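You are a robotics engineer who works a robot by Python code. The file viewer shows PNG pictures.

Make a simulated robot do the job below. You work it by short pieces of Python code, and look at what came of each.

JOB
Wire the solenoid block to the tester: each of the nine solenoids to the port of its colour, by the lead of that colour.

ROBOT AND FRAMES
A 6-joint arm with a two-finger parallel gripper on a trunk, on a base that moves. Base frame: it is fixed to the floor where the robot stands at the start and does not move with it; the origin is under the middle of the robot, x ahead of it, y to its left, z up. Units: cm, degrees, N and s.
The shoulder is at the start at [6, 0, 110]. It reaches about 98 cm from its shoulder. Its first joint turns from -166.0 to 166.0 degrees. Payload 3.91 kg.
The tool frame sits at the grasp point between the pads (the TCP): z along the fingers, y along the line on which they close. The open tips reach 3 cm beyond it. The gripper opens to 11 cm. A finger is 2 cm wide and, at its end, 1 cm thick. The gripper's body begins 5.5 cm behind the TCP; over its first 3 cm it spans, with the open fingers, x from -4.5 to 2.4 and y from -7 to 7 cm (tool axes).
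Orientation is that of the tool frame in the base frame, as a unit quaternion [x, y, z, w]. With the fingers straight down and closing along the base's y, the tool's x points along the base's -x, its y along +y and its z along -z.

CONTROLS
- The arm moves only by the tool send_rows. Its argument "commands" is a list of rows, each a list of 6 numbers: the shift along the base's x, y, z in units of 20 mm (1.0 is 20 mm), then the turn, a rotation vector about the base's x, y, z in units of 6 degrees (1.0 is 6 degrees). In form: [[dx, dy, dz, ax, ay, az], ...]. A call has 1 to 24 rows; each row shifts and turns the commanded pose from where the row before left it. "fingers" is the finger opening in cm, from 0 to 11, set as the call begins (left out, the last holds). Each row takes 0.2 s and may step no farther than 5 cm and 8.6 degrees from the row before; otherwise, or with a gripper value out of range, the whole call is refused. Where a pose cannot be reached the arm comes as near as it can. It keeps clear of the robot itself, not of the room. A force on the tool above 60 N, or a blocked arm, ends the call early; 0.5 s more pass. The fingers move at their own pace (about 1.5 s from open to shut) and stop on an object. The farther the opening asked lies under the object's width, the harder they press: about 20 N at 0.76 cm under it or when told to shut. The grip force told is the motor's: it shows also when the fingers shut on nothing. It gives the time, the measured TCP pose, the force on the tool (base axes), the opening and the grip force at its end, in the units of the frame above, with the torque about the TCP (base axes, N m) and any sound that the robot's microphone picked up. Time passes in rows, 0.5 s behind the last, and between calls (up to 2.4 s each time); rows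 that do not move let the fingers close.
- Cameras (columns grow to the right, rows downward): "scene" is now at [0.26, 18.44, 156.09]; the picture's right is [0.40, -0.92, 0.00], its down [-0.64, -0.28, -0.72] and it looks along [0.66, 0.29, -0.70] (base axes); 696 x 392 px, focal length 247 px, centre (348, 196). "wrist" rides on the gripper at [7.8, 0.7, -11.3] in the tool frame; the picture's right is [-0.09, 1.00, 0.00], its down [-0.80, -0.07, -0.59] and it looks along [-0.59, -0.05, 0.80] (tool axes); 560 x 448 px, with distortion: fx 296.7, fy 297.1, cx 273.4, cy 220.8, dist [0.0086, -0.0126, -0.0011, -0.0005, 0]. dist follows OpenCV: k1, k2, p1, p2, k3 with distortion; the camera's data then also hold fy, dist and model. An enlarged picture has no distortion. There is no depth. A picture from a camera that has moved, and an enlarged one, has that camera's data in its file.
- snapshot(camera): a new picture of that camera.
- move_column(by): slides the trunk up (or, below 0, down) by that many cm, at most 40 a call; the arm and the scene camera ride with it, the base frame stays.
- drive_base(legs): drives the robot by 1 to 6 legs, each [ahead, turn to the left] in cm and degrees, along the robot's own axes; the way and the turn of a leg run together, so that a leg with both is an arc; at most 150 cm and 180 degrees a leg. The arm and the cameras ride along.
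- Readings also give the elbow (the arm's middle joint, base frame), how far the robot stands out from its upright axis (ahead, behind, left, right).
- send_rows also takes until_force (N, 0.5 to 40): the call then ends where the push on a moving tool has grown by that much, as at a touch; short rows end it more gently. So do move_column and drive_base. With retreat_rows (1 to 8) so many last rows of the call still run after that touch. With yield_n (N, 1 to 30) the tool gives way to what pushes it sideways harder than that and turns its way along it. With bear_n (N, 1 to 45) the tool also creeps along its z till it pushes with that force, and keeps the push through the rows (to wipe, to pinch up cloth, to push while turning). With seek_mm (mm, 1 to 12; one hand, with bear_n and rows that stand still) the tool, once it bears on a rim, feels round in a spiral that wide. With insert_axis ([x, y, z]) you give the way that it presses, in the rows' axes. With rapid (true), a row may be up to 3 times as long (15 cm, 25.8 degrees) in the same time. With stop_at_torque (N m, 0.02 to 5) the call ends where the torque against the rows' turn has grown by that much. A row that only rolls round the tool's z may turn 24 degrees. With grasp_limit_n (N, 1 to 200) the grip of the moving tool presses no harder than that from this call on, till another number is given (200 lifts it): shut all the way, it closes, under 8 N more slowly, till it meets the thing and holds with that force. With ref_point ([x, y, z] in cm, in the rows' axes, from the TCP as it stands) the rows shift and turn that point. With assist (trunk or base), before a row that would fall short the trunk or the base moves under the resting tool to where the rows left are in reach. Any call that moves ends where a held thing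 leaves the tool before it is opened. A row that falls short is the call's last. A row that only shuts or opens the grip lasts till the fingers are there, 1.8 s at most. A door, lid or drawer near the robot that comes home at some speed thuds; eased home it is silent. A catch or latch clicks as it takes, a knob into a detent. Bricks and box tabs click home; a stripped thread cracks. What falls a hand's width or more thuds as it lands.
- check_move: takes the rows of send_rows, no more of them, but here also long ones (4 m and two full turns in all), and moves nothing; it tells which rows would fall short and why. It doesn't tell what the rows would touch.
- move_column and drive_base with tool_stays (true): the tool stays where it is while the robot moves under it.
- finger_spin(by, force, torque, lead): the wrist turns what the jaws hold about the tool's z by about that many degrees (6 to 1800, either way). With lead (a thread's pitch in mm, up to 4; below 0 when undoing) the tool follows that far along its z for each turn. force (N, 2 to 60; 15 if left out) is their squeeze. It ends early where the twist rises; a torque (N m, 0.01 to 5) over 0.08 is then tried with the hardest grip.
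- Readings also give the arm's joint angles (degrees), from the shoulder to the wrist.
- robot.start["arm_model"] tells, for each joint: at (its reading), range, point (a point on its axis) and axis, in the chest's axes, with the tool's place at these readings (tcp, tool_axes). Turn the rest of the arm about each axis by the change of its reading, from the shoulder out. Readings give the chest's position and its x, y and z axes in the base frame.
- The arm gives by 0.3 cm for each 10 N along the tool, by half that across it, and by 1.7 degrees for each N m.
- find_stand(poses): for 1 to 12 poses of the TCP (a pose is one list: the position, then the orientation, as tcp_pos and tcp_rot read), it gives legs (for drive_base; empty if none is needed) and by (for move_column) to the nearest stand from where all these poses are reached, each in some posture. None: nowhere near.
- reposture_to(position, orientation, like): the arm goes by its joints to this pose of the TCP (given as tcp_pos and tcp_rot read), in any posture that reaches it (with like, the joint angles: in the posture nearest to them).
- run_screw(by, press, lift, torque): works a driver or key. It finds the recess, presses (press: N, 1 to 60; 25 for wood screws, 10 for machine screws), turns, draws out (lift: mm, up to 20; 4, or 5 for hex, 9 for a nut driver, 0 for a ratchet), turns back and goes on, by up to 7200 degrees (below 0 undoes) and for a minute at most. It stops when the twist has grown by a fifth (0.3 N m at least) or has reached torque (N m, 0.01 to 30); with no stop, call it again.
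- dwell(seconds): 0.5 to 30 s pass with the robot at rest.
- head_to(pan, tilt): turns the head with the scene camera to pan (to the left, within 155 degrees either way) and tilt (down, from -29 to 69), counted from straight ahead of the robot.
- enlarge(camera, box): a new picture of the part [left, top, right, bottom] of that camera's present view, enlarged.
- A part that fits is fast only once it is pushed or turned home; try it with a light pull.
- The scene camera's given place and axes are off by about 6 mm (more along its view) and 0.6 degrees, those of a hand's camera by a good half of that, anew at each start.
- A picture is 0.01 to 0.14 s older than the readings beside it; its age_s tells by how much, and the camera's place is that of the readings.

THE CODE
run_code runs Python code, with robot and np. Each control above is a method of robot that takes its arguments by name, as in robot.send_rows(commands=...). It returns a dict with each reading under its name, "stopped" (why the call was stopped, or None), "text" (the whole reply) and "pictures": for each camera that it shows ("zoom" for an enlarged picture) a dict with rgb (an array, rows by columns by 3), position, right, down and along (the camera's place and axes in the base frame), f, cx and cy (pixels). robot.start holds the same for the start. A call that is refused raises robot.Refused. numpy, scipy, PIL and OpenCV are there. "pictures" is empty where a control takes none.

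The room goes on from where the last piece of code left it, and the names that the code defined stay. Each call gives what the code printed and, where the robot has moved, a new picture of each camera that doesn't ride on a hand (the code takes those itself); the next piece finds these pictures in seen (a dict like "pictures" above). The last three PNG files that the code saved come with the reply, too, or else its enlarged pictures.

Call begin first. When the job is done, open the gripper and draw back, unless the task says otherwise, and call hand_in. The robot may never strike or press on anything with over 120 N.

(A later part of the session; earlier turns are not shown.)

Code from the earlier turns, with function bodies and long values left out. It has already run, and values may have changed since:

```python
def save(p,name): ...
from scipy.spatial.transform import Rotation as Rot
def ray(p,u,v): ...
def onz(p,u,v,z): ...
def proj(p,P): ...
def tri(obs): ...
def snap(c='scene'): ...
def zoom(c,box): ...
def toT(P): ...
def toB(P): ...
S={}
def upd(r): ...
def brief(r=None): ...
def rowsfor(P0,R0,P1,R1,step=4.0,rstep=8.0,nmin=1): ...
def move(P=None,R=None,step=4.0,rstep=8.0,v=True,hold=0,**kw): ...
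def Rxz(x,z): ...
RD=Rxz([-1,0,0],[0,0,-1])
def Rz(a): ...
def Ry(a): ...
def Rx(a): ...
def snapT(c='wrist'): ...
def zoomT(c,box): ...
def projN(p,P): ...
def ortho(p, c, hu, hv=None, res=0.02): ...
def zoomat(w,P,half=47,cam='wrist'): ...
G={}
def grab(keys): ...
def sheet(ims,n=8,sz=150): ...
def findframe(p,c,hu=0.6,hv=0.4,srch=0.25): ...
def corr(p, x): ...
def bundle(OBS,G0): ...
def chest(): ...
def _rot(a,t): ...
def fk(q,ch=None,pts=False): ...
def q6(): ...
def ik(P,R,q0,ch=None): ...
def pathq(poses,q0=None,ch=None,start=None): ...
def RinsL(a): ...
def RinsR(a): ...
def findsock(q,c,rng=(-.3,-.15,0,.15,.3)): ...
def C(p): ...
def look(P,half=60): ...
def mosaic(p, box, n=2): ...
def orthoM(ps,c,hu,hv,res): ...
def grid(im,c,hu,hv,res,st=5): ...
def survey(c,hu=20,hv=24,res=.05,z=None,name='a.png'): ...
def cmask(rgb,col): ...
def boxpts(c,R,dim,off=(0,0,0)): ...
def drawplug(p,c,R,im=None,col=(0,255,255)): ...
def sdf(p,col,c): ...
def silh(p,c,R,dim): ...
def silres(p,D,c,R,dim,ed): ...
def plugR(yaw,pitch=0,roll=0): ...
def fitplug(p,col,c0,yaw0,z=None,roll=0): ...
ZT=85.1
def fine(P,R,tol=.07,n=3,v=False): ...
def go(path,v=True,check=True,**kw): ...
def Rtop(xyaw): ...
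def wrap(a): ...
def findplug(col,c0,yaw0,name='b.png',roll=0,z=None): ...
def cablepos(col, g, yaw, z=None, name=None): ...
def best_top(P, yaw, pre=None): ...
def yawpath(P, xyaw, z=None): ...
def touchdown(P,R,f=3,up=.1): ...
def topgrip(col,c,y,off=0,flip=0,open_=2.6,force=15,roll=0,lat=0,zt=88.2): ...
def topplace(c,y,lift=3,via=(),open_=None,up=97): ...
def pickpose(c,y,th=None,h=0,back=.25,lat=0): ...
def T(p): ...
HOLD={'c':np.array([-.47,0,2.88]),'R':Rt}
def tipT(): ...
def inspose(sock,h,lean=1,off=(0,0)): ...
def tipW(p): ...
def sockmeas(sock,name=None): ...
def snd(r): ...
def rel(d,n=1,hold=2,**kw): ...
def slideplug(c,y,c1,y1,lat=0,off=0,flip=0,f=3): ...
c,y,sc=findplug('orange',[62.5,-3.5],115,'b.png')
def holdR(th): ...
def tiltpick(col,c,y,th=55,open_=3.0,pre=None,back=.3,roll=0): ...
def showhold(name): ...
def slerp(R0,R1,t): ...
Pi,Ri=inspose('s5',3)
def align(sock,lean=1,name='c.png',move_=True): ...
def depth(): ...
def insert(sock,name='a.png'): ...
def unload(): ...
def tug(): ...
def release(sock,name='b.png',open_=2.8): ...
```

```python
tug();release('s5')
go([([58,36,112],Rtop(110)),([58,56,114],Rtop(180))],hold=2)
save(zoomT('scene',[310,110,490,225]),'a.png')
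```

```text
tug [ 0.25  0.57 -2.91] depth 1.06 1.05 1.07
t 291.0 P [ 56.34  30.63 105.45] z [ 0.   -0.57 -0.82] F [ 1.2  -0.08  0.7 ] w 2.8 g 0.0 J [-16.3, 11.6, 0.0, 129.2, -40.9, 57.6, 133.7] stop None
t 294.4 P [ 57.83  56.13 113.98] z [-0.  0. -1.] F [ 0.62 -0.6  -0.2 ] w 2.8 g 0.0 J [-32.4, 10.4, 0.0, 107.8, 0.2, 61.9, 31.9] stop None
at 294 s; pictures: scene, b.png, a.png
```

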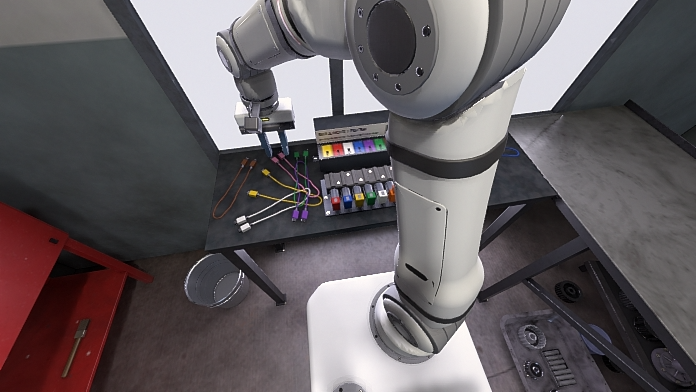

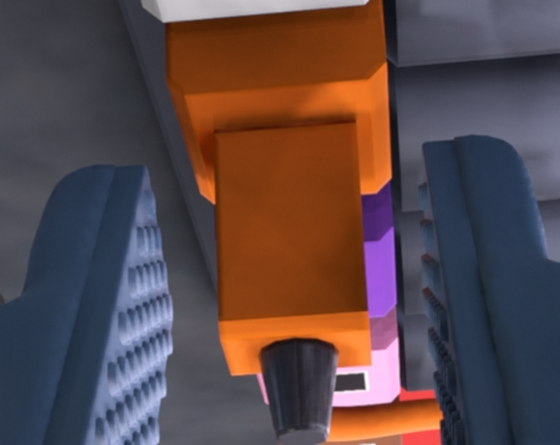

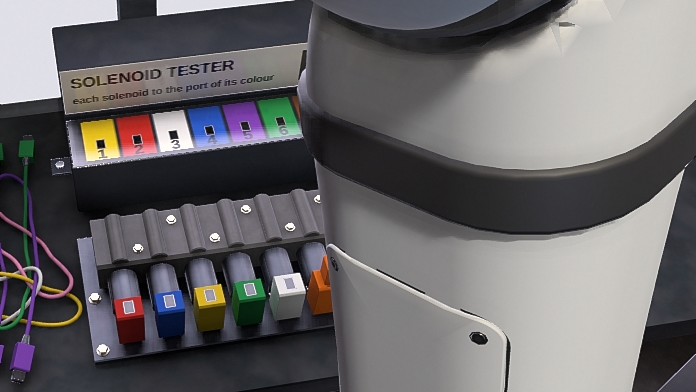

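```python
def overview(name='a.png'):
    go([([63,26,117],Ry(8)*Rtop(180))],fingers=11,hold=4,v=False)
    w=snapT();save(zoomT('wrist',[100,0,440,250]),name)
def sceneview(name='b.png',box=[310,105,470,225]):
    go([([60,-10,114],Rtop(180))],hold=1,v=False);save(zoomT('scene',box),name)
overview();sceneview()
```

```text
at 299 s; pictures: scene, a.png, b.png
```

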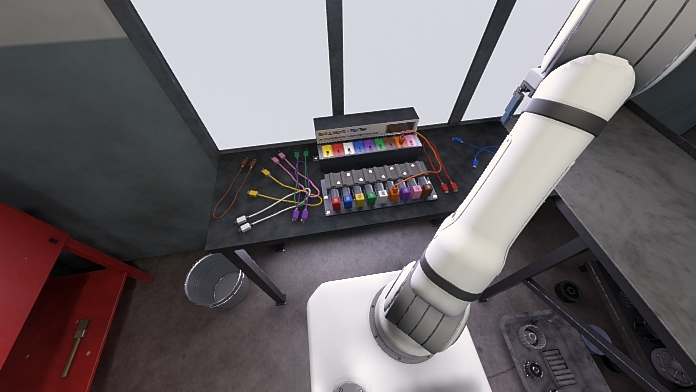

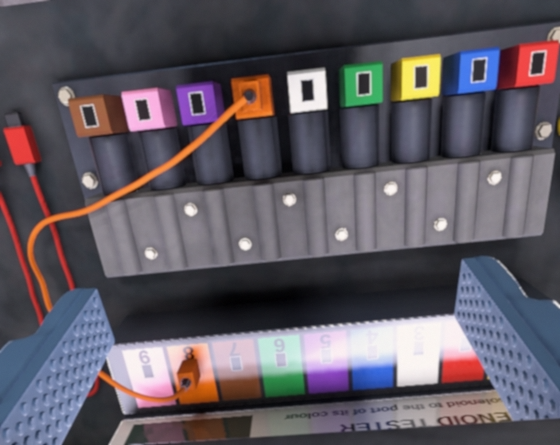

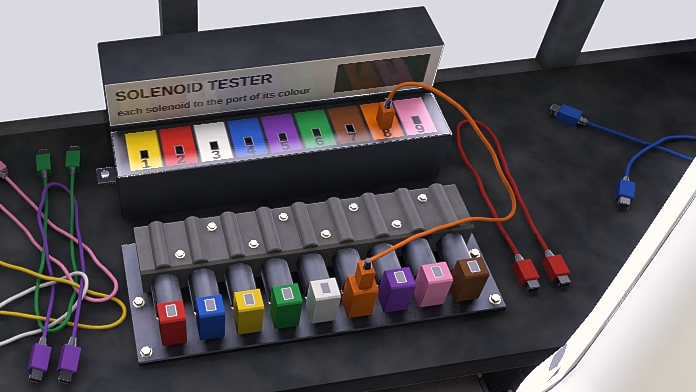

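```python
def cablegrip(col,g,yaw,open_=1.8,z=None,zt=88.0,zhi=104,name='a.png',look_=True):
    g=np.array(g[:2],float);R=Rtop(yaw)
    go(yawpath([g[0],g[1],max(zhi,S['P'][2]) if np.linalg.norm(S['P'][:2]-g)>4 else S['P'][2]],yaw)+[([g[0],g[1],92],R)],fingers=max(open_,3),hold=3,v=False)
    if look_: g,yy=cablepos(col,g,yaw,z,name)
    if np.isnan(g[0]): raise RuntimeError('no cable')
    go([([g[0],g[1],90.5],R)],fingers=open_,hold=2,v=False);fine([g[0],g[1],90.5],R,n=1)
    hit,zz=touchdown([g[0],g[1],zt],R,3,.08)
    if not hit and zt<88.1: rel([0,0,.1],1,0)
    move(fingers=0,hold=5,grasp_limit_n=15)
    save(look([g[0],g[1],ZT],90)[1],'b.png')
go([([58,30,116],Rtop(180))],v=False)
cablegrip('brown',[58.3,80.9],270)
```

```text
brown cable [58.24 80.9  85.4 ] 282.3 [ 0.01 -0.06  0.36]
STOP: stopped in row 5: the force on the tool changed by as much as was asked; the commanded pose now lies on the ro
touch 88.2
t 312.7 P [58.37 80.82 88.38] z [-0.  0. -1.] F [ 0.78 -0.22  0.7 ] w 0.27 g 14.1 J [-51.8, 51.0, 0.0, 83.7, 0.2, 45.2, -38.7] stop None
at 313 s; pictures: scene, a.png, b.png
```

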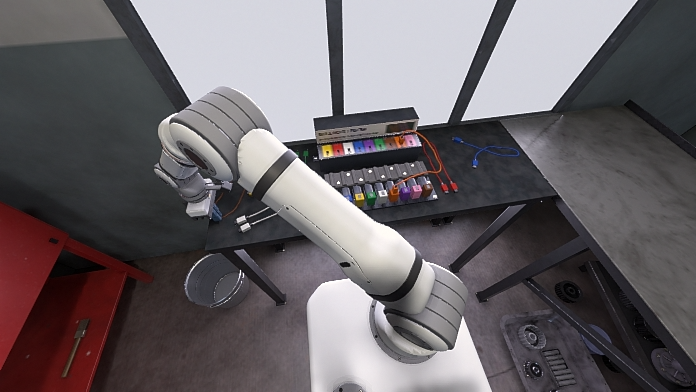

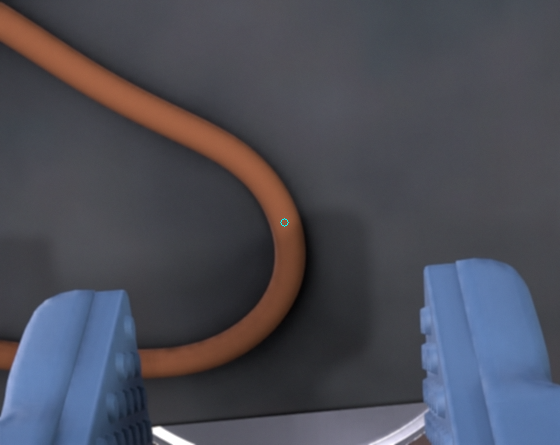

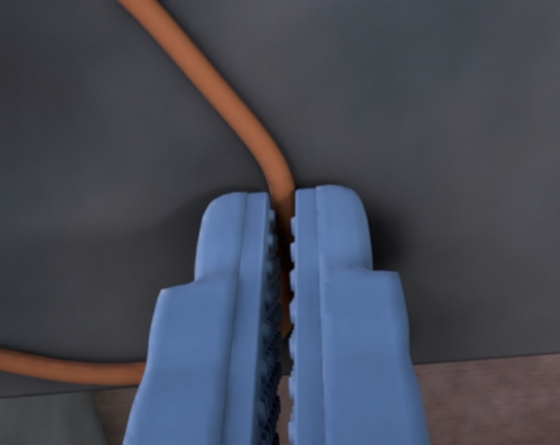

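```python
rel([0,0,0],1,3,fingers=1.3)
rel([0,0,-.5],4,0,until_force=3);brief()
rel([0,0,0],1,4,fingers=0,grasp_limit_n=200);brief()
go([([64,78,98],S['R'])],step=1.5)
go([([70,75,110],S['R']),([68,72,120],S['R'])],step=1.5,hold=4)
save(snapT(),'a.png');save(zoomT('scene',[130,60,340,260]),'b.png')
```

```text
t 315.9 P [58.21 80.82 87.94] z [-0.  0. -1.] F [-0.58  0.19  0.6 ] w 1.28 g 0.1 J [-51.8, 51.3, 0.0, 83.8, 0.2, 44.9, -38.7] stop stopped in row 4: the force on the tool changed by as much as was asked; the commanded pose now lies on the row's line, as far along as the tool got
t 317.2 P [58.22 80.83 87.94] z [-0.  0. -1.] F [ 0.01  0.1  -0.2 ] w 0.3 g 20.7 J [-51.8, 51.3, 0.0, 83.8, 0.1, 44.9, -38.7] stop None
t 319.2 P [63.98 78.15 98.06] z [-0.  0. -1.] F [-0.66  0.3  -1.  ] w 0.3 g 20.2 J [-46.2, 45.1, 0.0, 77.8, 0.2, 57.0, -44.3] stop None
t 323.7 P [ 68.    71.96 119.98] z [-0.  0. -1.] F [ 0.07 -0.21 -0.2 ] w 0.3 g 19.7 J [-39.6, 34.3, 0.0, 62.2, 0.1, 83.5, -50.8] stop None
at 324 s; pictures: scene, a.png, b.png
```

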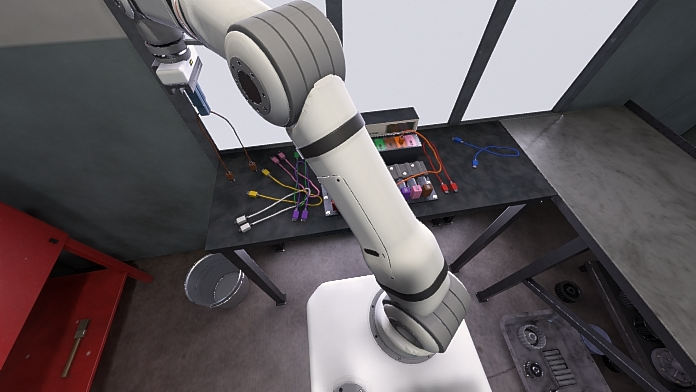

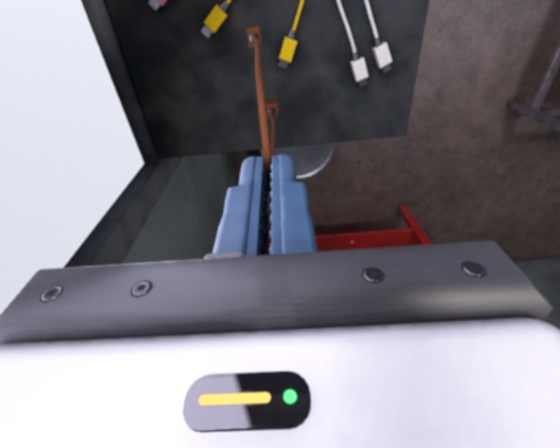

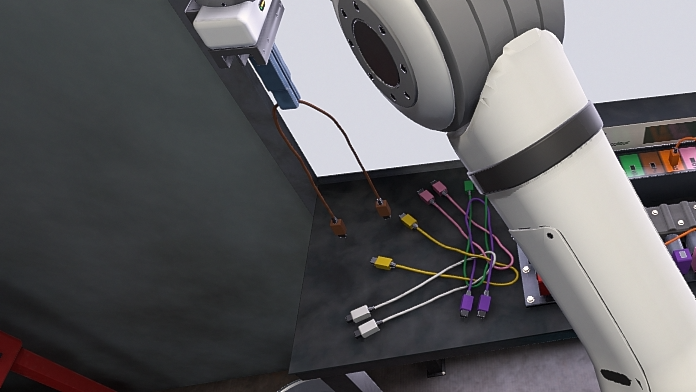

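```python
go([([60,62,130],Rtop(250)),([58,30,130],Rtop(200)),([60,-2,130],Rtop(180)),([60,-3,115],Rtop(180))],step=2,rstep=5,hold=8)
save(snapT(),'a.png');save(zoomT('scene',[400,80,560,230]),'b.png')
```

```text
t 337.8 P [ 59.91  -2.91 114.93] z [ 0.   -0.01 -1.  ] F [ 0.05 -0.31  0.  ] w 0.3 g 20.3 J [40.6, 20.4, 0.0, 92.2, -0.3, 67.1, -40.7] stop None
at 338 s; pictures: scene, a.png, b.png
```

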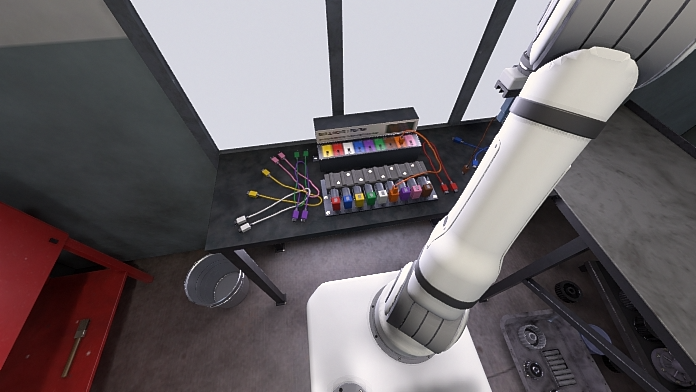

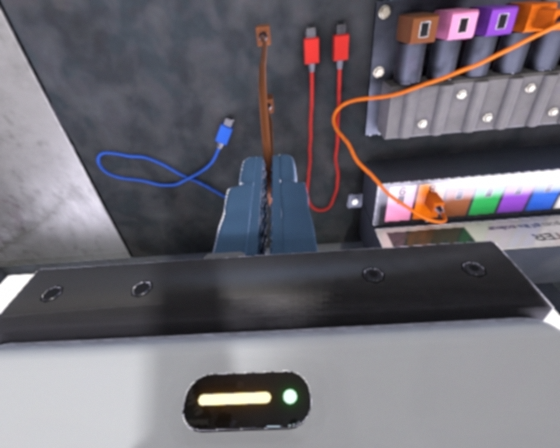

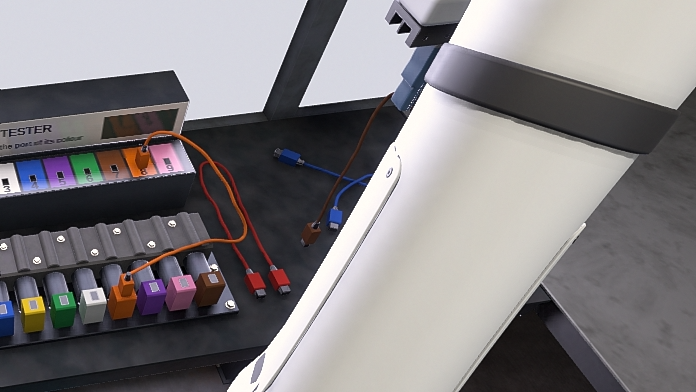

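```python
R=Rtop(180)
go([([59.5,-4.5,112],R),([59.5,-9,110],R),([59,-14,106.5],R),([58.5,-20,100.5],R),([58,-24,94],R),([58,-26,88.8],R)],step=1.2)
rel([0,0,0],1,3,fingers=1.6)
go([([58,-26,97],R),([60,-10,112],Ry(5)*R)],v=False);rel([0,0,0],1,6,fingers=11)
ps=survey([67,-8],hu=19,hv=24,name='a.png')
```

```text
t 346.3 P [ 57.87 -26.01  88.83] z [-0.  0. -1.] F [0.15 0.99 0.  ] w 0.3 g 20.1 J [56.3, 60.4, 0.0, 63.0, -0.2, 56.9, -56.5] stop None
at 352 s; pictures: scene, a.png
```

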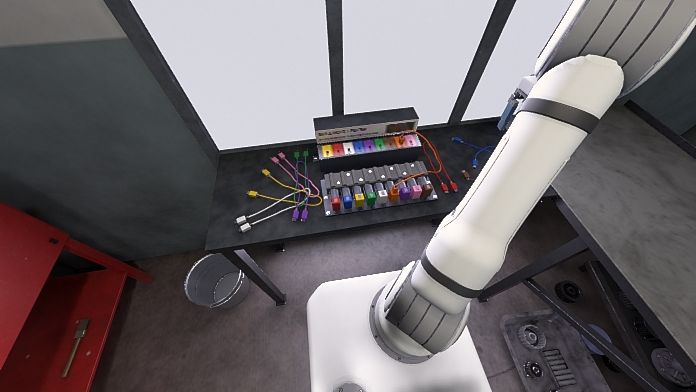

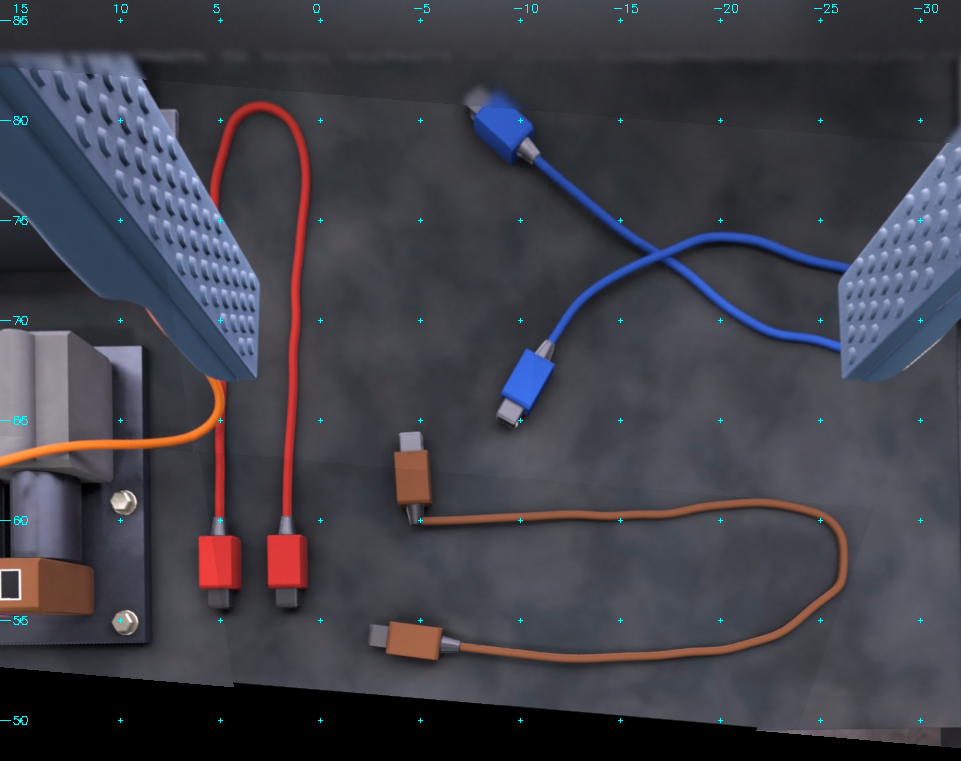

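```python
def pre_for(c,y,th=55,z=102):
    P1,_=pickpose(c,y,th,h=6);return yawpath([P1[0],P1[1],max(z,S['P'][2])],y)+[([P1[0],P1[1],99],Rtop(y))]
def carry(sock,lean=1,zc=103,via=None,h=3):
    Pi,Ri=inspose(sock,h,lean);Rm=Rz(-90*lean)*RD
    mid=(S['P']+Pi)/2;mid[2]=zc
    up=S['P']+[0,0,0];up[2]=max(up[2],zc-5)
    path=[(up,slerp(S['R'],Rm,.4))]+(via if via is not None else [(mid,Rm)])+[(np.r_[Pi[:2],max(zc,Pi[2])],Ri)]
    go(path,step=2,rstep=6,v=False);go([(Pi,Ri)],step=1.5,until_force=4)
c,y=np.array([54,-4.7,85.7]),85
tiltpick('brown',c,y,pre=pre_for(c,y))
carry('s8',zc=101)
print(align('s8'))
```

```text
brown plug [53.99 -4.61 85.72] 83.7 fit 0.058
brown plug [54.01 -4.48 85.72] 83.5 fit 0.065
STOP: stopped in row 5: the force on the tool changed by as much as was asked; the commanded pose now lies on the ro
touch 87.55
corner z 85.01295563311864
in tool [-0.42 -0.03  2.83] along 0.19 hold [-0.5   0.04  2.83]
t 363.3 P [53.96 -6.91 87.65] z [ 0.1   0.81 -0.57] F [0.44 0.24 0.3 ] w 1.51 g 20.2 J [59.7, 62.5, 0.0, 77.1, 29.6, 89.3, 23.0] stop None
t 369.7 P [56.25 14.84 97.7 ] z [ 0.01 -0.58 -0.82] F [-0.58  0.19 -0.5 ] w 1.51 g 20.1 J [8.1, 20.3, 0.0, 134.1, -64.8, 38.9, 137.5] stop None
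s8 ok True seen-model [0.08 0.07 0.  ] size [1.3  0.87] q 129 | sock-tip [ 0.12 -0.   -1.12] by size [ 0.12 -0.04 -1.15] | reading tip [0.07 0.05 1.25]
s8 ok True seen-model [ 0.06 -0.02  0.  ] size [1.3  0.88] q 127 | sock-tip [ 0.03 -0.04 -1.19] by size [ 0.03 -0.06 -1.21] | reading tip [-0.   -0.03  1.24]
True
at 372 s; pictures: scene, a.png, b.png, c.png
```

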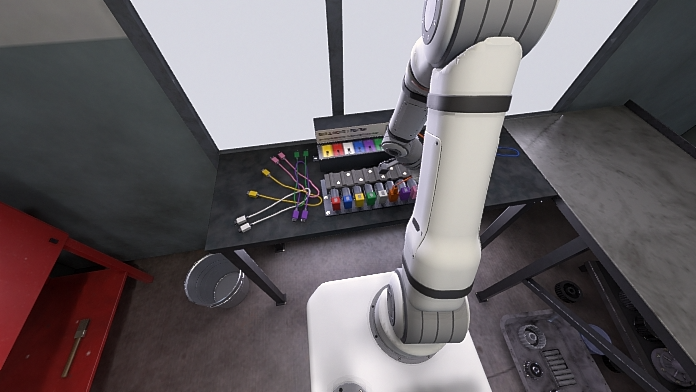

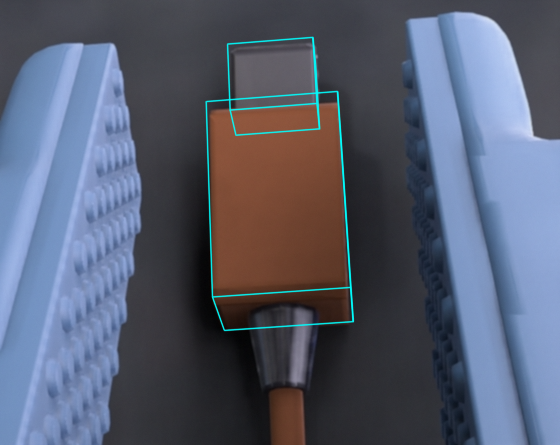

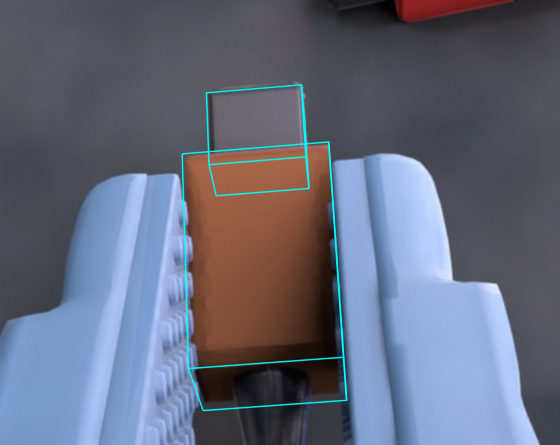

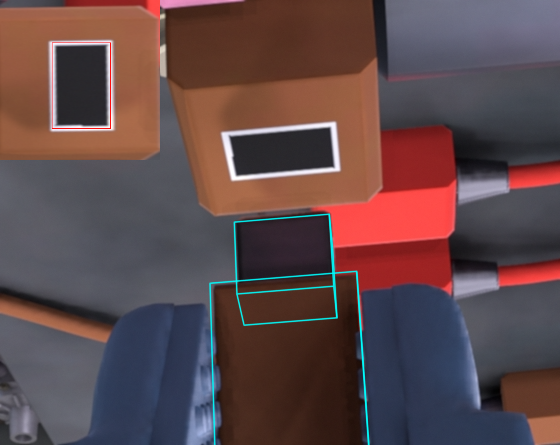

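```python
if insert('s8'):
    tug();release('s8')
    go([([58,12,112],Rtop(110)),([60,-4,113],Ry(5)*Rtop(180))],fingers=11,hold=2)
    ps=survey([65,-1],hu=19,hv=22,name='c.png')
```

```text
first stop depth 0.43 [ 0.13  0.18 -4.3 ] True
push depth 0.97 [-0.45 -0.34  0.4 ] True []
push depth 0.99 [-0.11 -0.08  1.8 ] True []
tug [-0.72 -2.02 -2.48] depth 0.99 0.99 0.99
t 387.9 P [ 56.41  19.45 105.1 ] z [ 0.01 -0.58 -0.82] F [-0.47 -0.44  0.  ] w 2.79 g 0.1 J [0.8, 10.4, 0.0, 131.6, -49.6, 49.3, 125.5] stop None
t 391.4 P [ 59.96  -4.07 113.07] z [-0.09 -0.   -1.  ] F [0.23 0.17 0.1 ] w 10.98 g 0.0 J [40.3, 24.3, 0.0, 89.5, -3.6, 70.0, -39.0] stop None
at 391 s; pictures: scene, a.png, b.png, c.png
```

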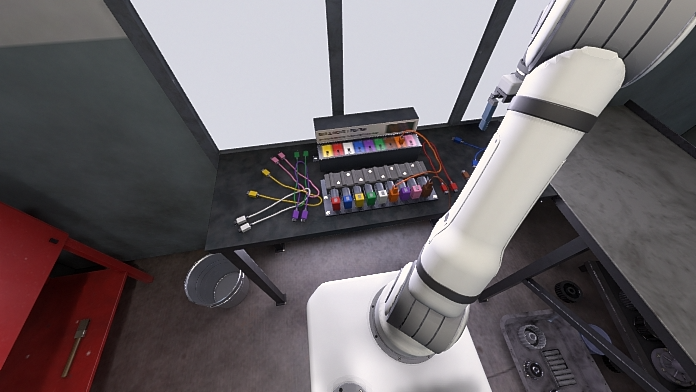

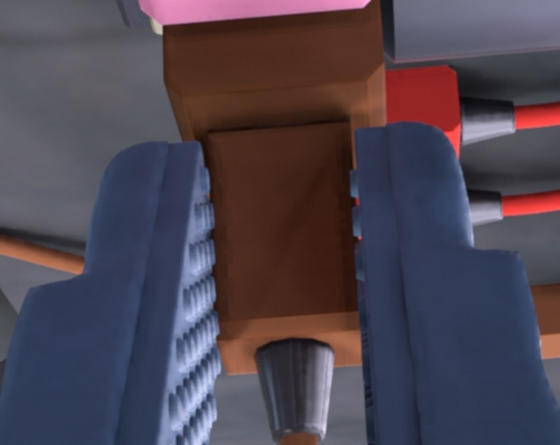

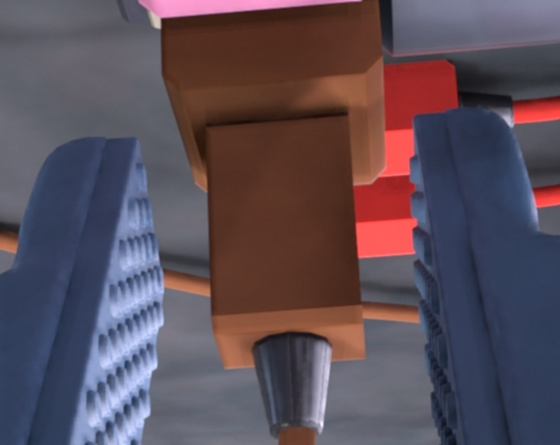

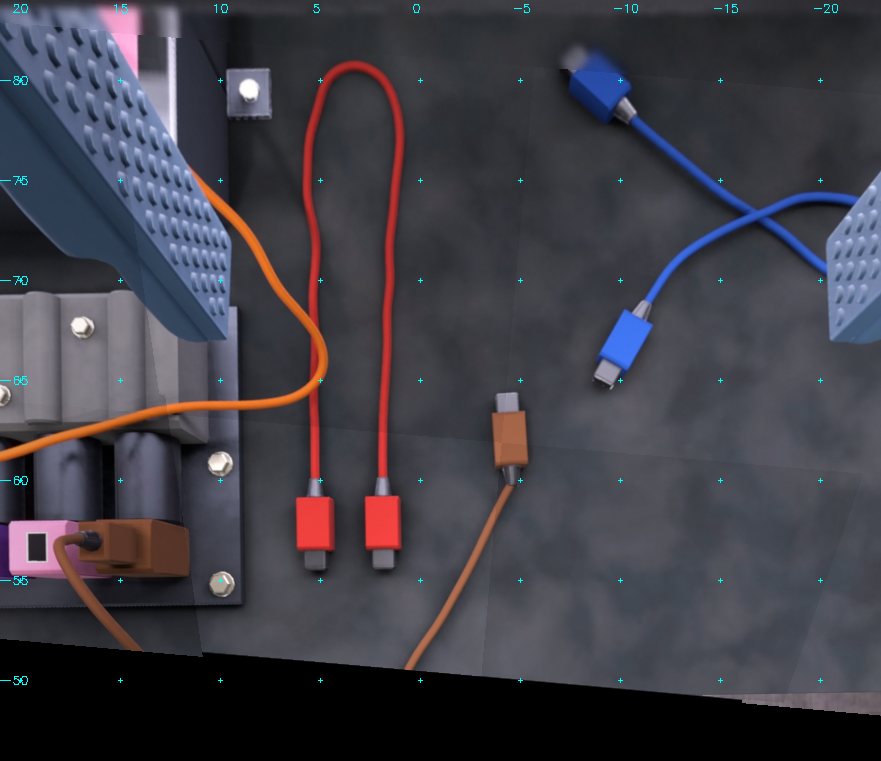

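```python
c,y=np.array([62.1,-4.5,85.7]),3
pre=yawpath([60,-4.5,104],60)+[([60,-4.5,100],pickpose(c,40,35)[1])]
P1,R1=pickpose(c,y,h=4)
qs,e,m=pathq(pre+[(P1+[0,0,2],R1),pickpose(c,y)]);print(qs[-8:],e,m)
tiltpick('brown',c,y,pre=pre)
```

```text
[[ 48.4   30.57  99.45  22.08  53.22  67.44]
 [ 51.48  32.22 100.6   33.04  54.13  61.88]
 [ 54.34  34.22 101.97  43.67  55.9   56.44]
 [ 55.88  34.42 107.21  55.82  50.66  51.19]
 [ 57.    35.15 112.29  70.37  47.02  43.45]
 [ 57.62  36.51 117.05  86.93  45.76  33.82]
 [ 57.62  38.57 121.33 104.1   47.44  23.98]
 [ 57.62  46.94 119.49 109.66  49.34  15.62]] 3.903721890730145e-14 [106.38  71.06  25.67  54.34  46.3   93.95]
brown plug [62.03 -4.43 85.72] 4.0 fit 0.051
brown plug [62.18 -4.49 85.72] 3.4 fit 0.053
STOP: stopped in row 5: the force on the tool changed by as much as was asked; the commanded pose now lies on the ro
touch 87.47
corner z 85.08969022577155
in tool [-0.38 -0.1   2.94] along 0.3 hold [-0.44  0.04  2.91]
t 403.9 P [59.78 -4.81 87.62] z [ 0.82  0.05 -0.57] F [-0.48  0.88 -0.2 ] w 1.5 g 20.2 J [58.0, 47.2, 0.0, 118.9, 108.5, 49.5, 16.2] stop None
at 405 s; pictures: scene, a.png, b.png
```

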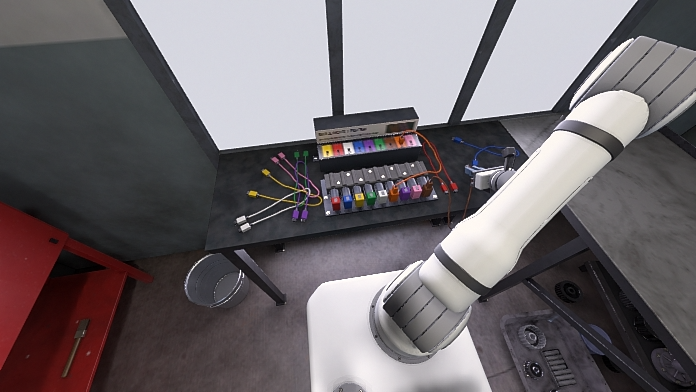

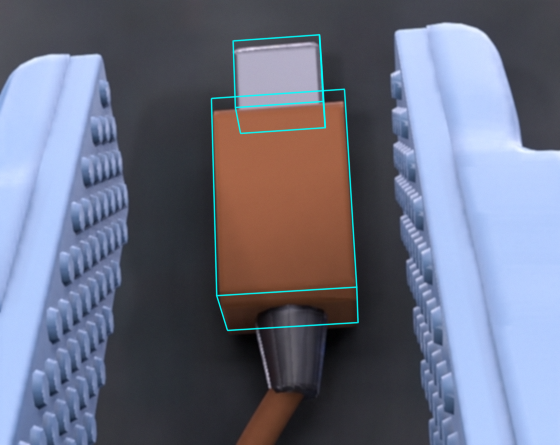

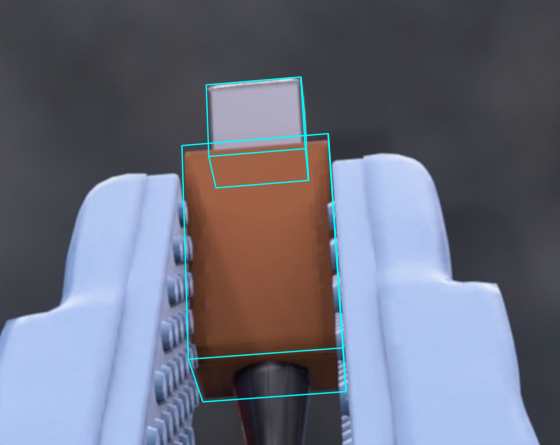

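```python
carry('p6',zc=105,via=[([66,-1,106],Rtop(70)),([70,14,108],Rtop(90))])
print(align('p6'));save(snapT(),'b.png')
```

```text
t 414.1 P [75.37 22.8  99.59] z [ 0.   -0.57 -0.82] F [-0.42  0.57  0.2 ] w 1.5 g 20.1 J [-2.8, 36.5, 0.0, 98.5, -43.8, 55.7, 121.0] stop None
p6 ok True seen-model [-0.01 -0.05  0.  ] size [1.29 0.88] q 68 | sock-tip [ 0.16 -0.07 -1.13] by size [ 0.16 -0.14 -1.18] | reading tip [-0.01  0.02  1.2 ]
p6 ok True seen-model [ 0.05 -0.18  0.  ] size [1.3  0.88] q 65 | sock-tip [ 0.05 -0.14 -1.17] by size [ 0.05 -0.16 -1.19] | reading tip [ 0.1  -0.02  1.29]
p6 ok True seen-model [ 0.13 -0.18  0.  ] size [1.3  0.88] q 62 | sock-tip [ 0.05  0.   -1.18] by size [ 0.04 -0.02 -1.2 ] | reading tip [ 0.08 -0.18  1.26]
True
at 416 s; pictures: scene, c.png, b.png
```

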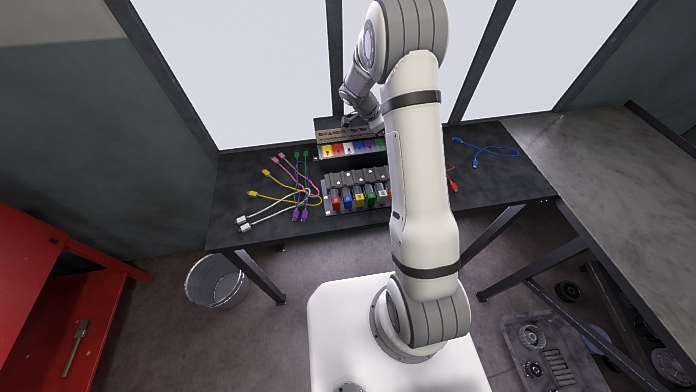

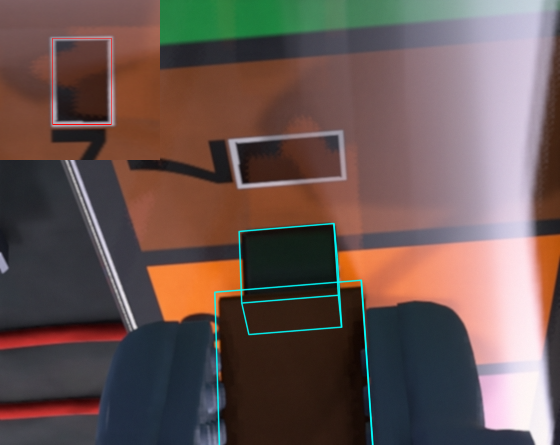

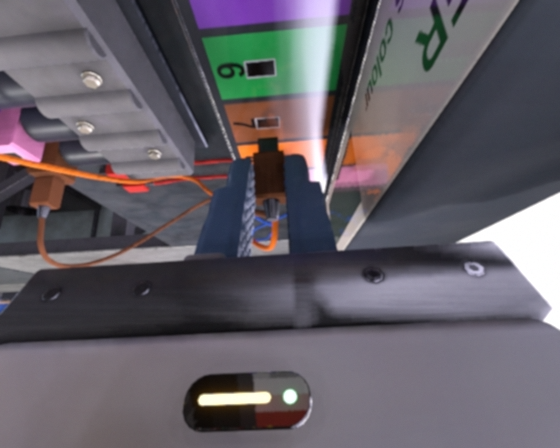

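```python
if insert('p6'):
    tug();release('p6')
    go([([70,30,114],Rtop(110))],v=False);sceneview('c.png')
```

```text
first stop depth 0.36 [ 0.5   1.34 -0.6 ] True
push depth 1.04 [-4.37  0.55  2.4 ] True []
push depth 1.18 [-0.81 -0.69  3.2 ] True []
push depth 1.19 [-3.48 -0.29  2.2 ] True []
tug [-0.85  0.31 -4.89] depth 1.19 1.18 1.19
t 437.8 P [ 75.55  27.25 106.95] z [ 0.01 -0.58 -0.82] F [ 0.48 -0.17 -0.7 ] w 2.78 g 0.1 J [-7.5, 31.3, 0.0, 94.3, -39.0, 65.2, 116.7] stop None
at 442 s; pictures: scene, a.png, b.png, c.png
```

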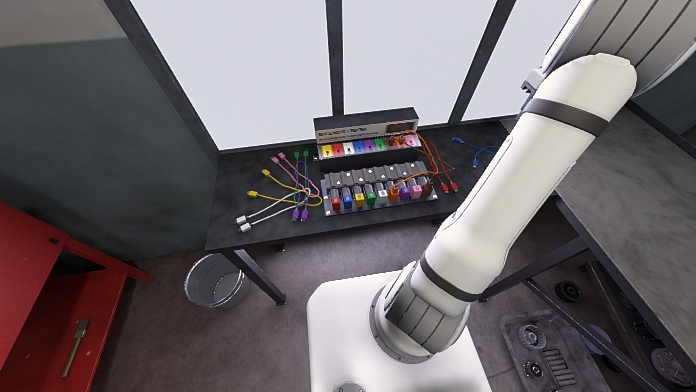

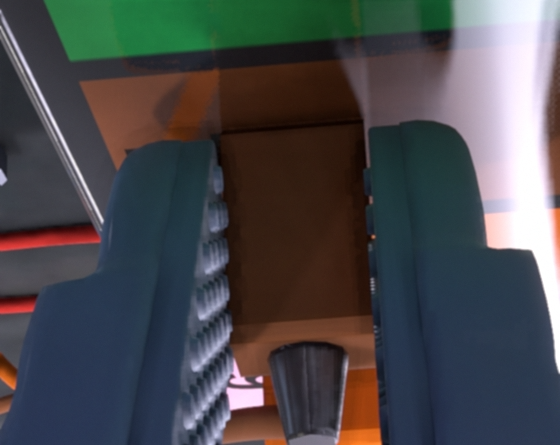

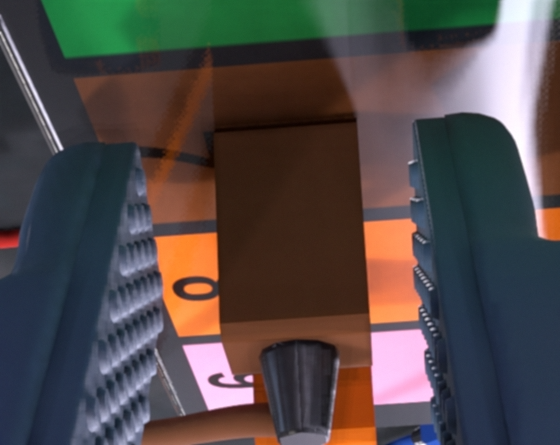

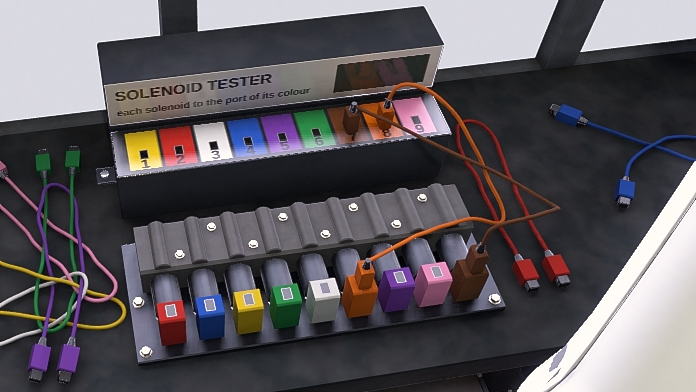

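```python
def cablegrip(col,g,yaw,open_=1.8,z=None,zt=87.8,zhi=104,name='a.png',look_=True,maxz=88.5):
    g=np.array(g[:2],float);R=Rtop(yaw)
    go(yawpath([g[0],g[1],max(zhi,S['P'][2]) if np.linalg.norm(S['P'][:2]-g)>4 else S['P'][2]],yaw)+[([g[0],g[1],92],R)],fingers=max(open_,3),hold=3,v=False)
    if look_: g,yy=cablepos(col,g,yaw,z,name)
    if np.isnan(g[0]): raise RuntimeError('no cable')
    go([([g[0],g[1],90.5],R)],fingers=open_,hold=2,v=False);fine([g[0],g[1],90.5],R,n=1)
    r=go([([g[0],g[1],zt],R)],step=.4,until_force=3)
    if S['P'][2]>maxz:
        save(look([g[0],g[1],ZT],90)[1],'b.png');raise RuntimeError('landed high')
    move(fingers=0,hold=5,grasp_limit_n=200)
    save(look([g[0],g[1],ZT],90)[1],'b.png')
go([([62,30,118],Rtop(180)),([76,56,112],Rtop(180))],v=False)
go([([76,58,104],Rtop(120))],fingers=11,hold=4)
w,z=look([77,53.5,85.6],90);save(grid(ortho(z,[76.5,53.5,85.5],6,6,.02),[76.5,53.5],6,6,.02,2),'a.png');save(w,'b.png')
```

```text
t 448.7 P [ 76.07  58.21 104.09] z [ 0.  0. -1.] F [ 0.71 -0.   -0.4 ] w 10.97 g 0.2 J [-25.1, 38.5, 0.0, 80.0, 0.1, 61.4, 84.8] stop None
at 449 s; pictures: scene, a.png, b.png
```

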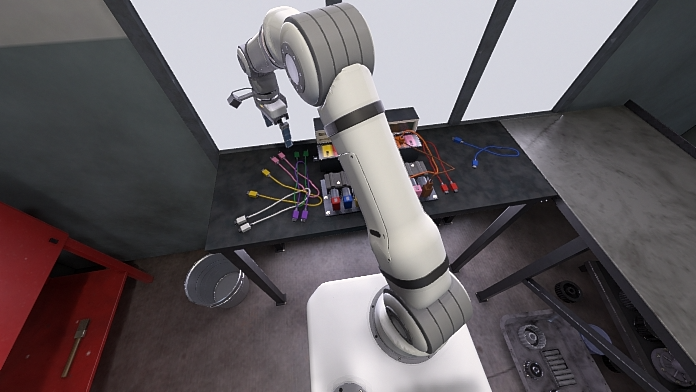

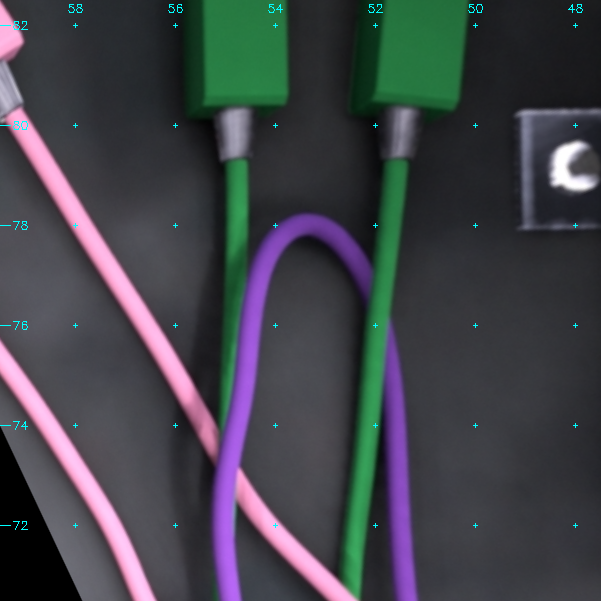

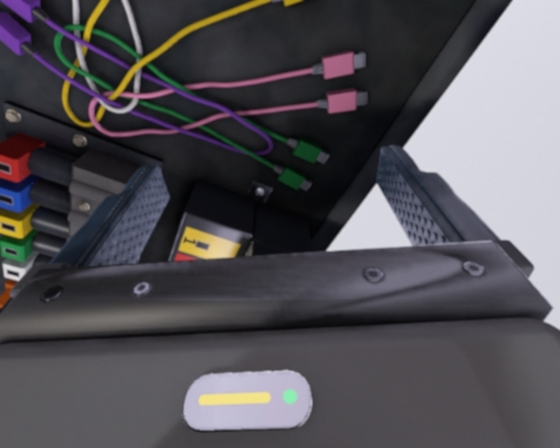

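```python
cablegrip('purple',[77.9,53.35],90,open_=1.5,look_=False,maxz=88.7)
```

```text
STOP: stopped in row 7: the force on the tool changed by as much as was asked; the commanded pose now lies on the ro
t 454.4 P [78.03 53.48 88.35] z [ 0. -0. -1.] F [-0.45  0.37  2.3 ] w 1.51 g 0.3 J [-20.4, 50.8, 0.0, 84.2, -0.1, 44.8, 110.4] stop stopped in row 7: the force on the tool changed by as much as was asked; the commanded pose now lies on the row's line, as far along as the tool got
t 456.2 P [77.99 53.49 88.32] z [ 0. -0. -1.] F [-0.57 -0.42  0.2 ] w 0.36 g 20.1 J [-20.4, 50.8, 0.0, 84.3, -0.1, 44.7, 110.4] stop None
at 456 s; pictures: scene, b.png
```

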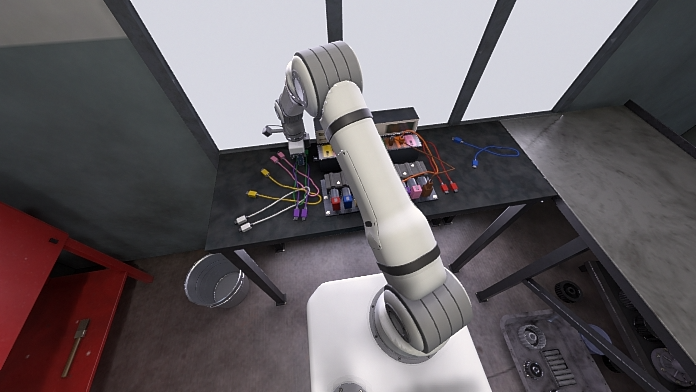

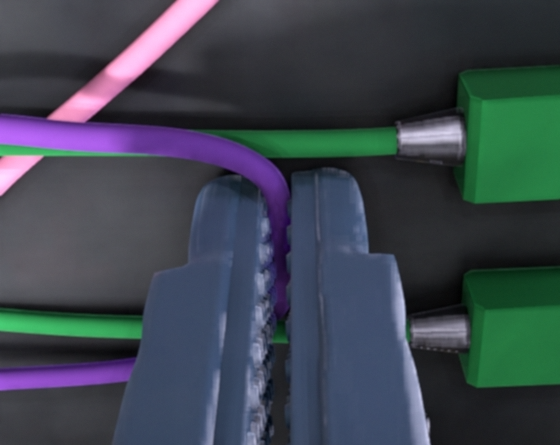

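```python
def pv(box=[215,120,345,240]): 
    im=zoomT('scene',box)['rgb'];W=int(392*(box[2]-box[0])/(box[3]-box[1]));return im[:,max(0,348-W//2):348+W//2]
ims=[]
for P in([77.5,55,92],[76,56,97],[73,57,102]):
    go([(P,S['R'])],step=.8);ims.append(pv())
save(np.hstack(ims),'a.png');save(snapT(),'b.png')
```

```text
t 457.9 P [77.42 54.97 92.04] z [ 0. -0. -1.] F [ 0.23 -1.15 -0.6 ] w 0.36 g 20.0 J [-22.0, 47.6, 0.0, 84.0, -0.1, 48.2, 112.0] stop None
t 459.8 P [76.08 55.95 96.82] z [ 0. -0. -1.] F [ 0.58 -0.19 -0.1 ] w 0.36 g 19.6 J [-23.3, 42.3, 0.0, 85.3, -0.1, 52.2, 113.3] stop None
t 461.8 P [ 72.95  57.09 102.08] z [ 0. -0. -1.] F [-0.08  0.11 -0.3 ] w 0.36 g 19.4 J [-25.4, 35.4, 0.0, 89.0, -0.1, 55.4, 115.4] stop None
at 462 s; pictures: scene, a.png, b.png
```

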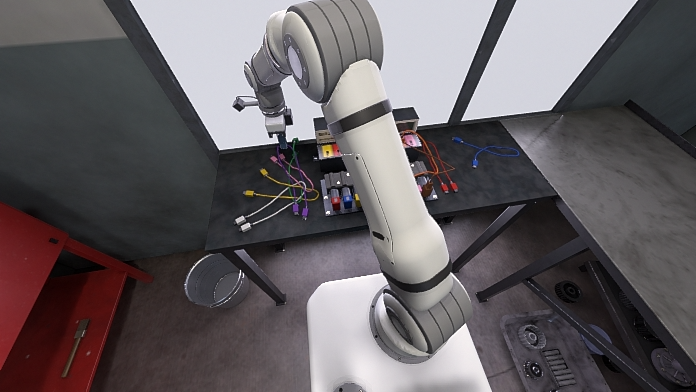

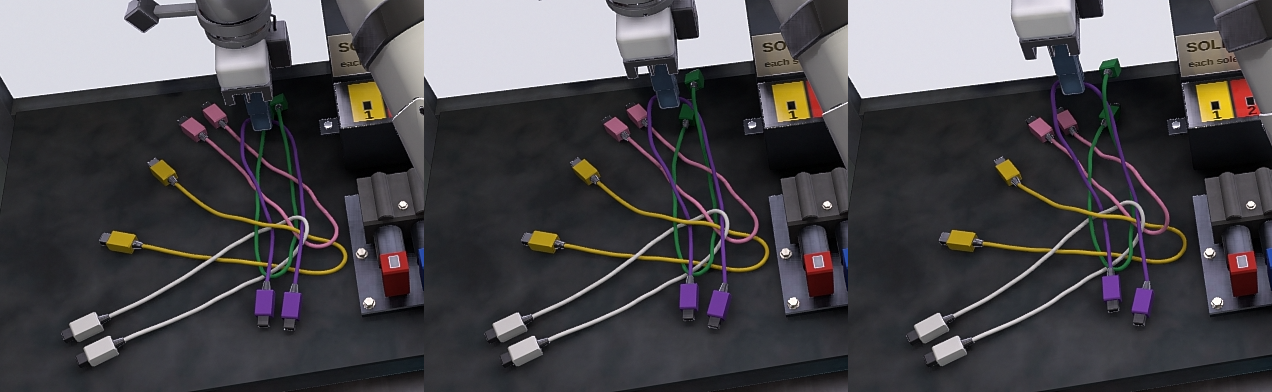

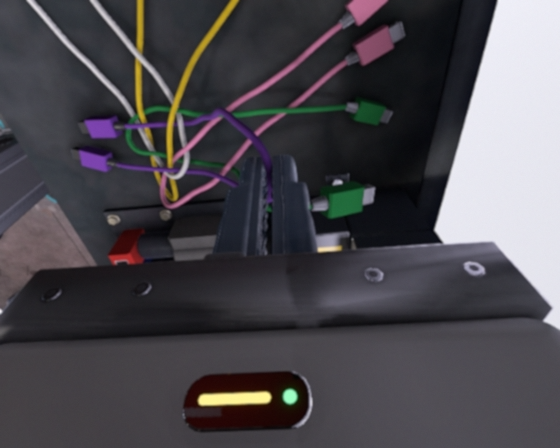

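```python
ims=[]
for P in([69,57,103],[65,57,103.5],[62,57,104]):
    r=go([(P,S['R'])],step=.8);ims.append(pv([215,110,345,240]));print(snd(r))
save(np.hstack(ims),'a.png');save(snapT(),'b.png')
```

```text
t 463.9 P [ 69.    57.05 103.01] z [ 0. -0. -1.] F [ 1.21 -0.69 -0.9 ] w 0.36 g 19.6 J [-27.1, 30.3, 0.0, 96.4, -0.1, 53.1, 117.1] stop None
[]
t 465.5 P [ 64.99  56.85 103.35] z [ 0.01 -0.   -1.  ] F [0.62 1.42 0.  ] w 0.35 g 20.1 J [-29.1, 25.6, 0.0, 103.5, -0.2, 50.6, 119.2] stop None
[]
t 466.8 P [ 62.07  57.23 104.1 ] z [ 0. -0. -1.] F [ 1.43  0.09 -0.7 ] w 0.35 g 20.2 J [-30.9, 22.2, 0.0, 107.8, -0.2, 49.7, 120.9] stop None
[]
at 467 s; pictures: scene, a.png, b.png
```

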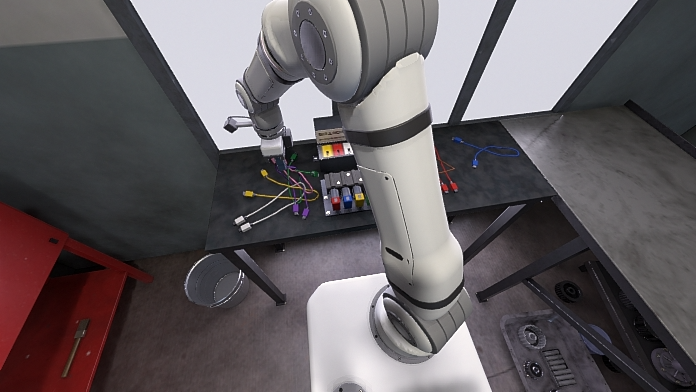

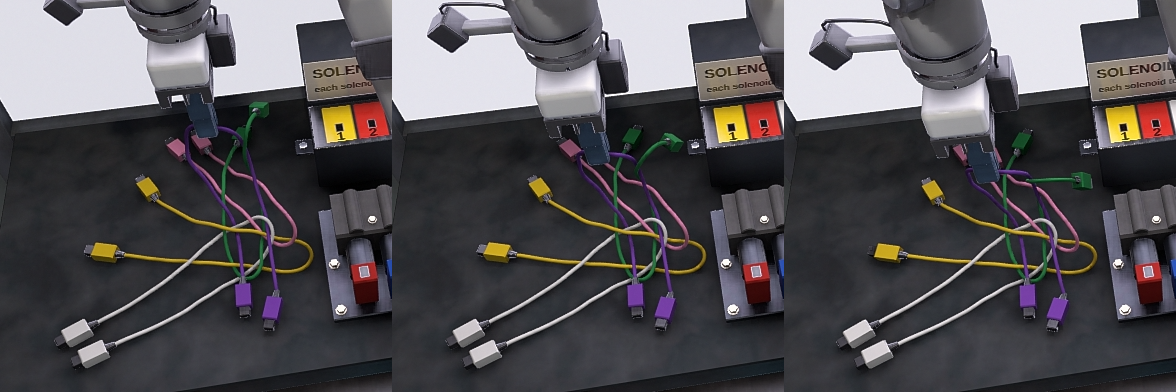

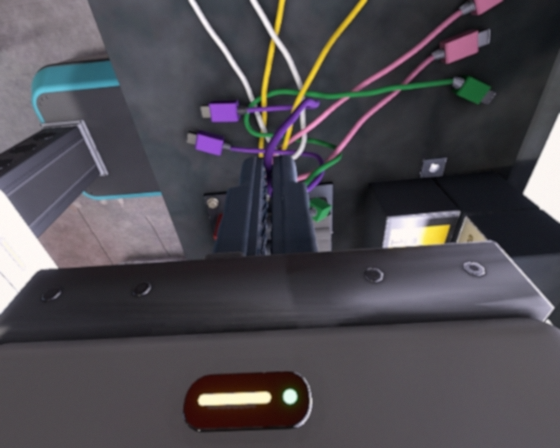

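```python
ims=[]
for P in([64,58,107],[66,59,110],[67,59,113],[67,59,116]):
    r=go([(P,S['R'])],step=.8);ims.append(pv([215,100,345,240]));print(snd(r))
save(np.hstack(ims),'a.png');save(snapT(),'b.png')
```

```text
t 470.5 P [ 63.93  57.7  107.03] z [ 0. -0. -1.] F [-0.01 -0.1  -0.5 ] w 0.36 g 19.7 J [-30.4, 22.5, 0.0, 102.1, -0.1, 55.2, 120.4] stop None
[]
t 472.0 P [ 65.95  59.22 110.06] z [ 0. -0. -1.] F [ 0.22 -0.54 -1.5 ] w 0.36 g 19.5 J [-30.6, 23.8, 0.0, 95.1, -0.1, 61.0, 120.6] stop None
[]
t 473.3 P [ 67.09  59.03 112.94] z [ 0. -0. -1.] F [-0.32  0.55 -1.1 ] w 0.36 g 20.1 J [-29.8, 23.5, 0.0, 90.7, -0.1, 65.6, 119.8] stop None
[]
t 474.6 P [ 67.14  58.89 115.92] z [ 0. -0. -1.] F [-0.69  0.1  -0.7 ] w 0.36 g 19.7 J [-29.9, 22.0, 0.0, 88.1, -0.1, 69.7, 119.9] stop None
[]
at 475 s; pictures: scene, a.png, b.png
```

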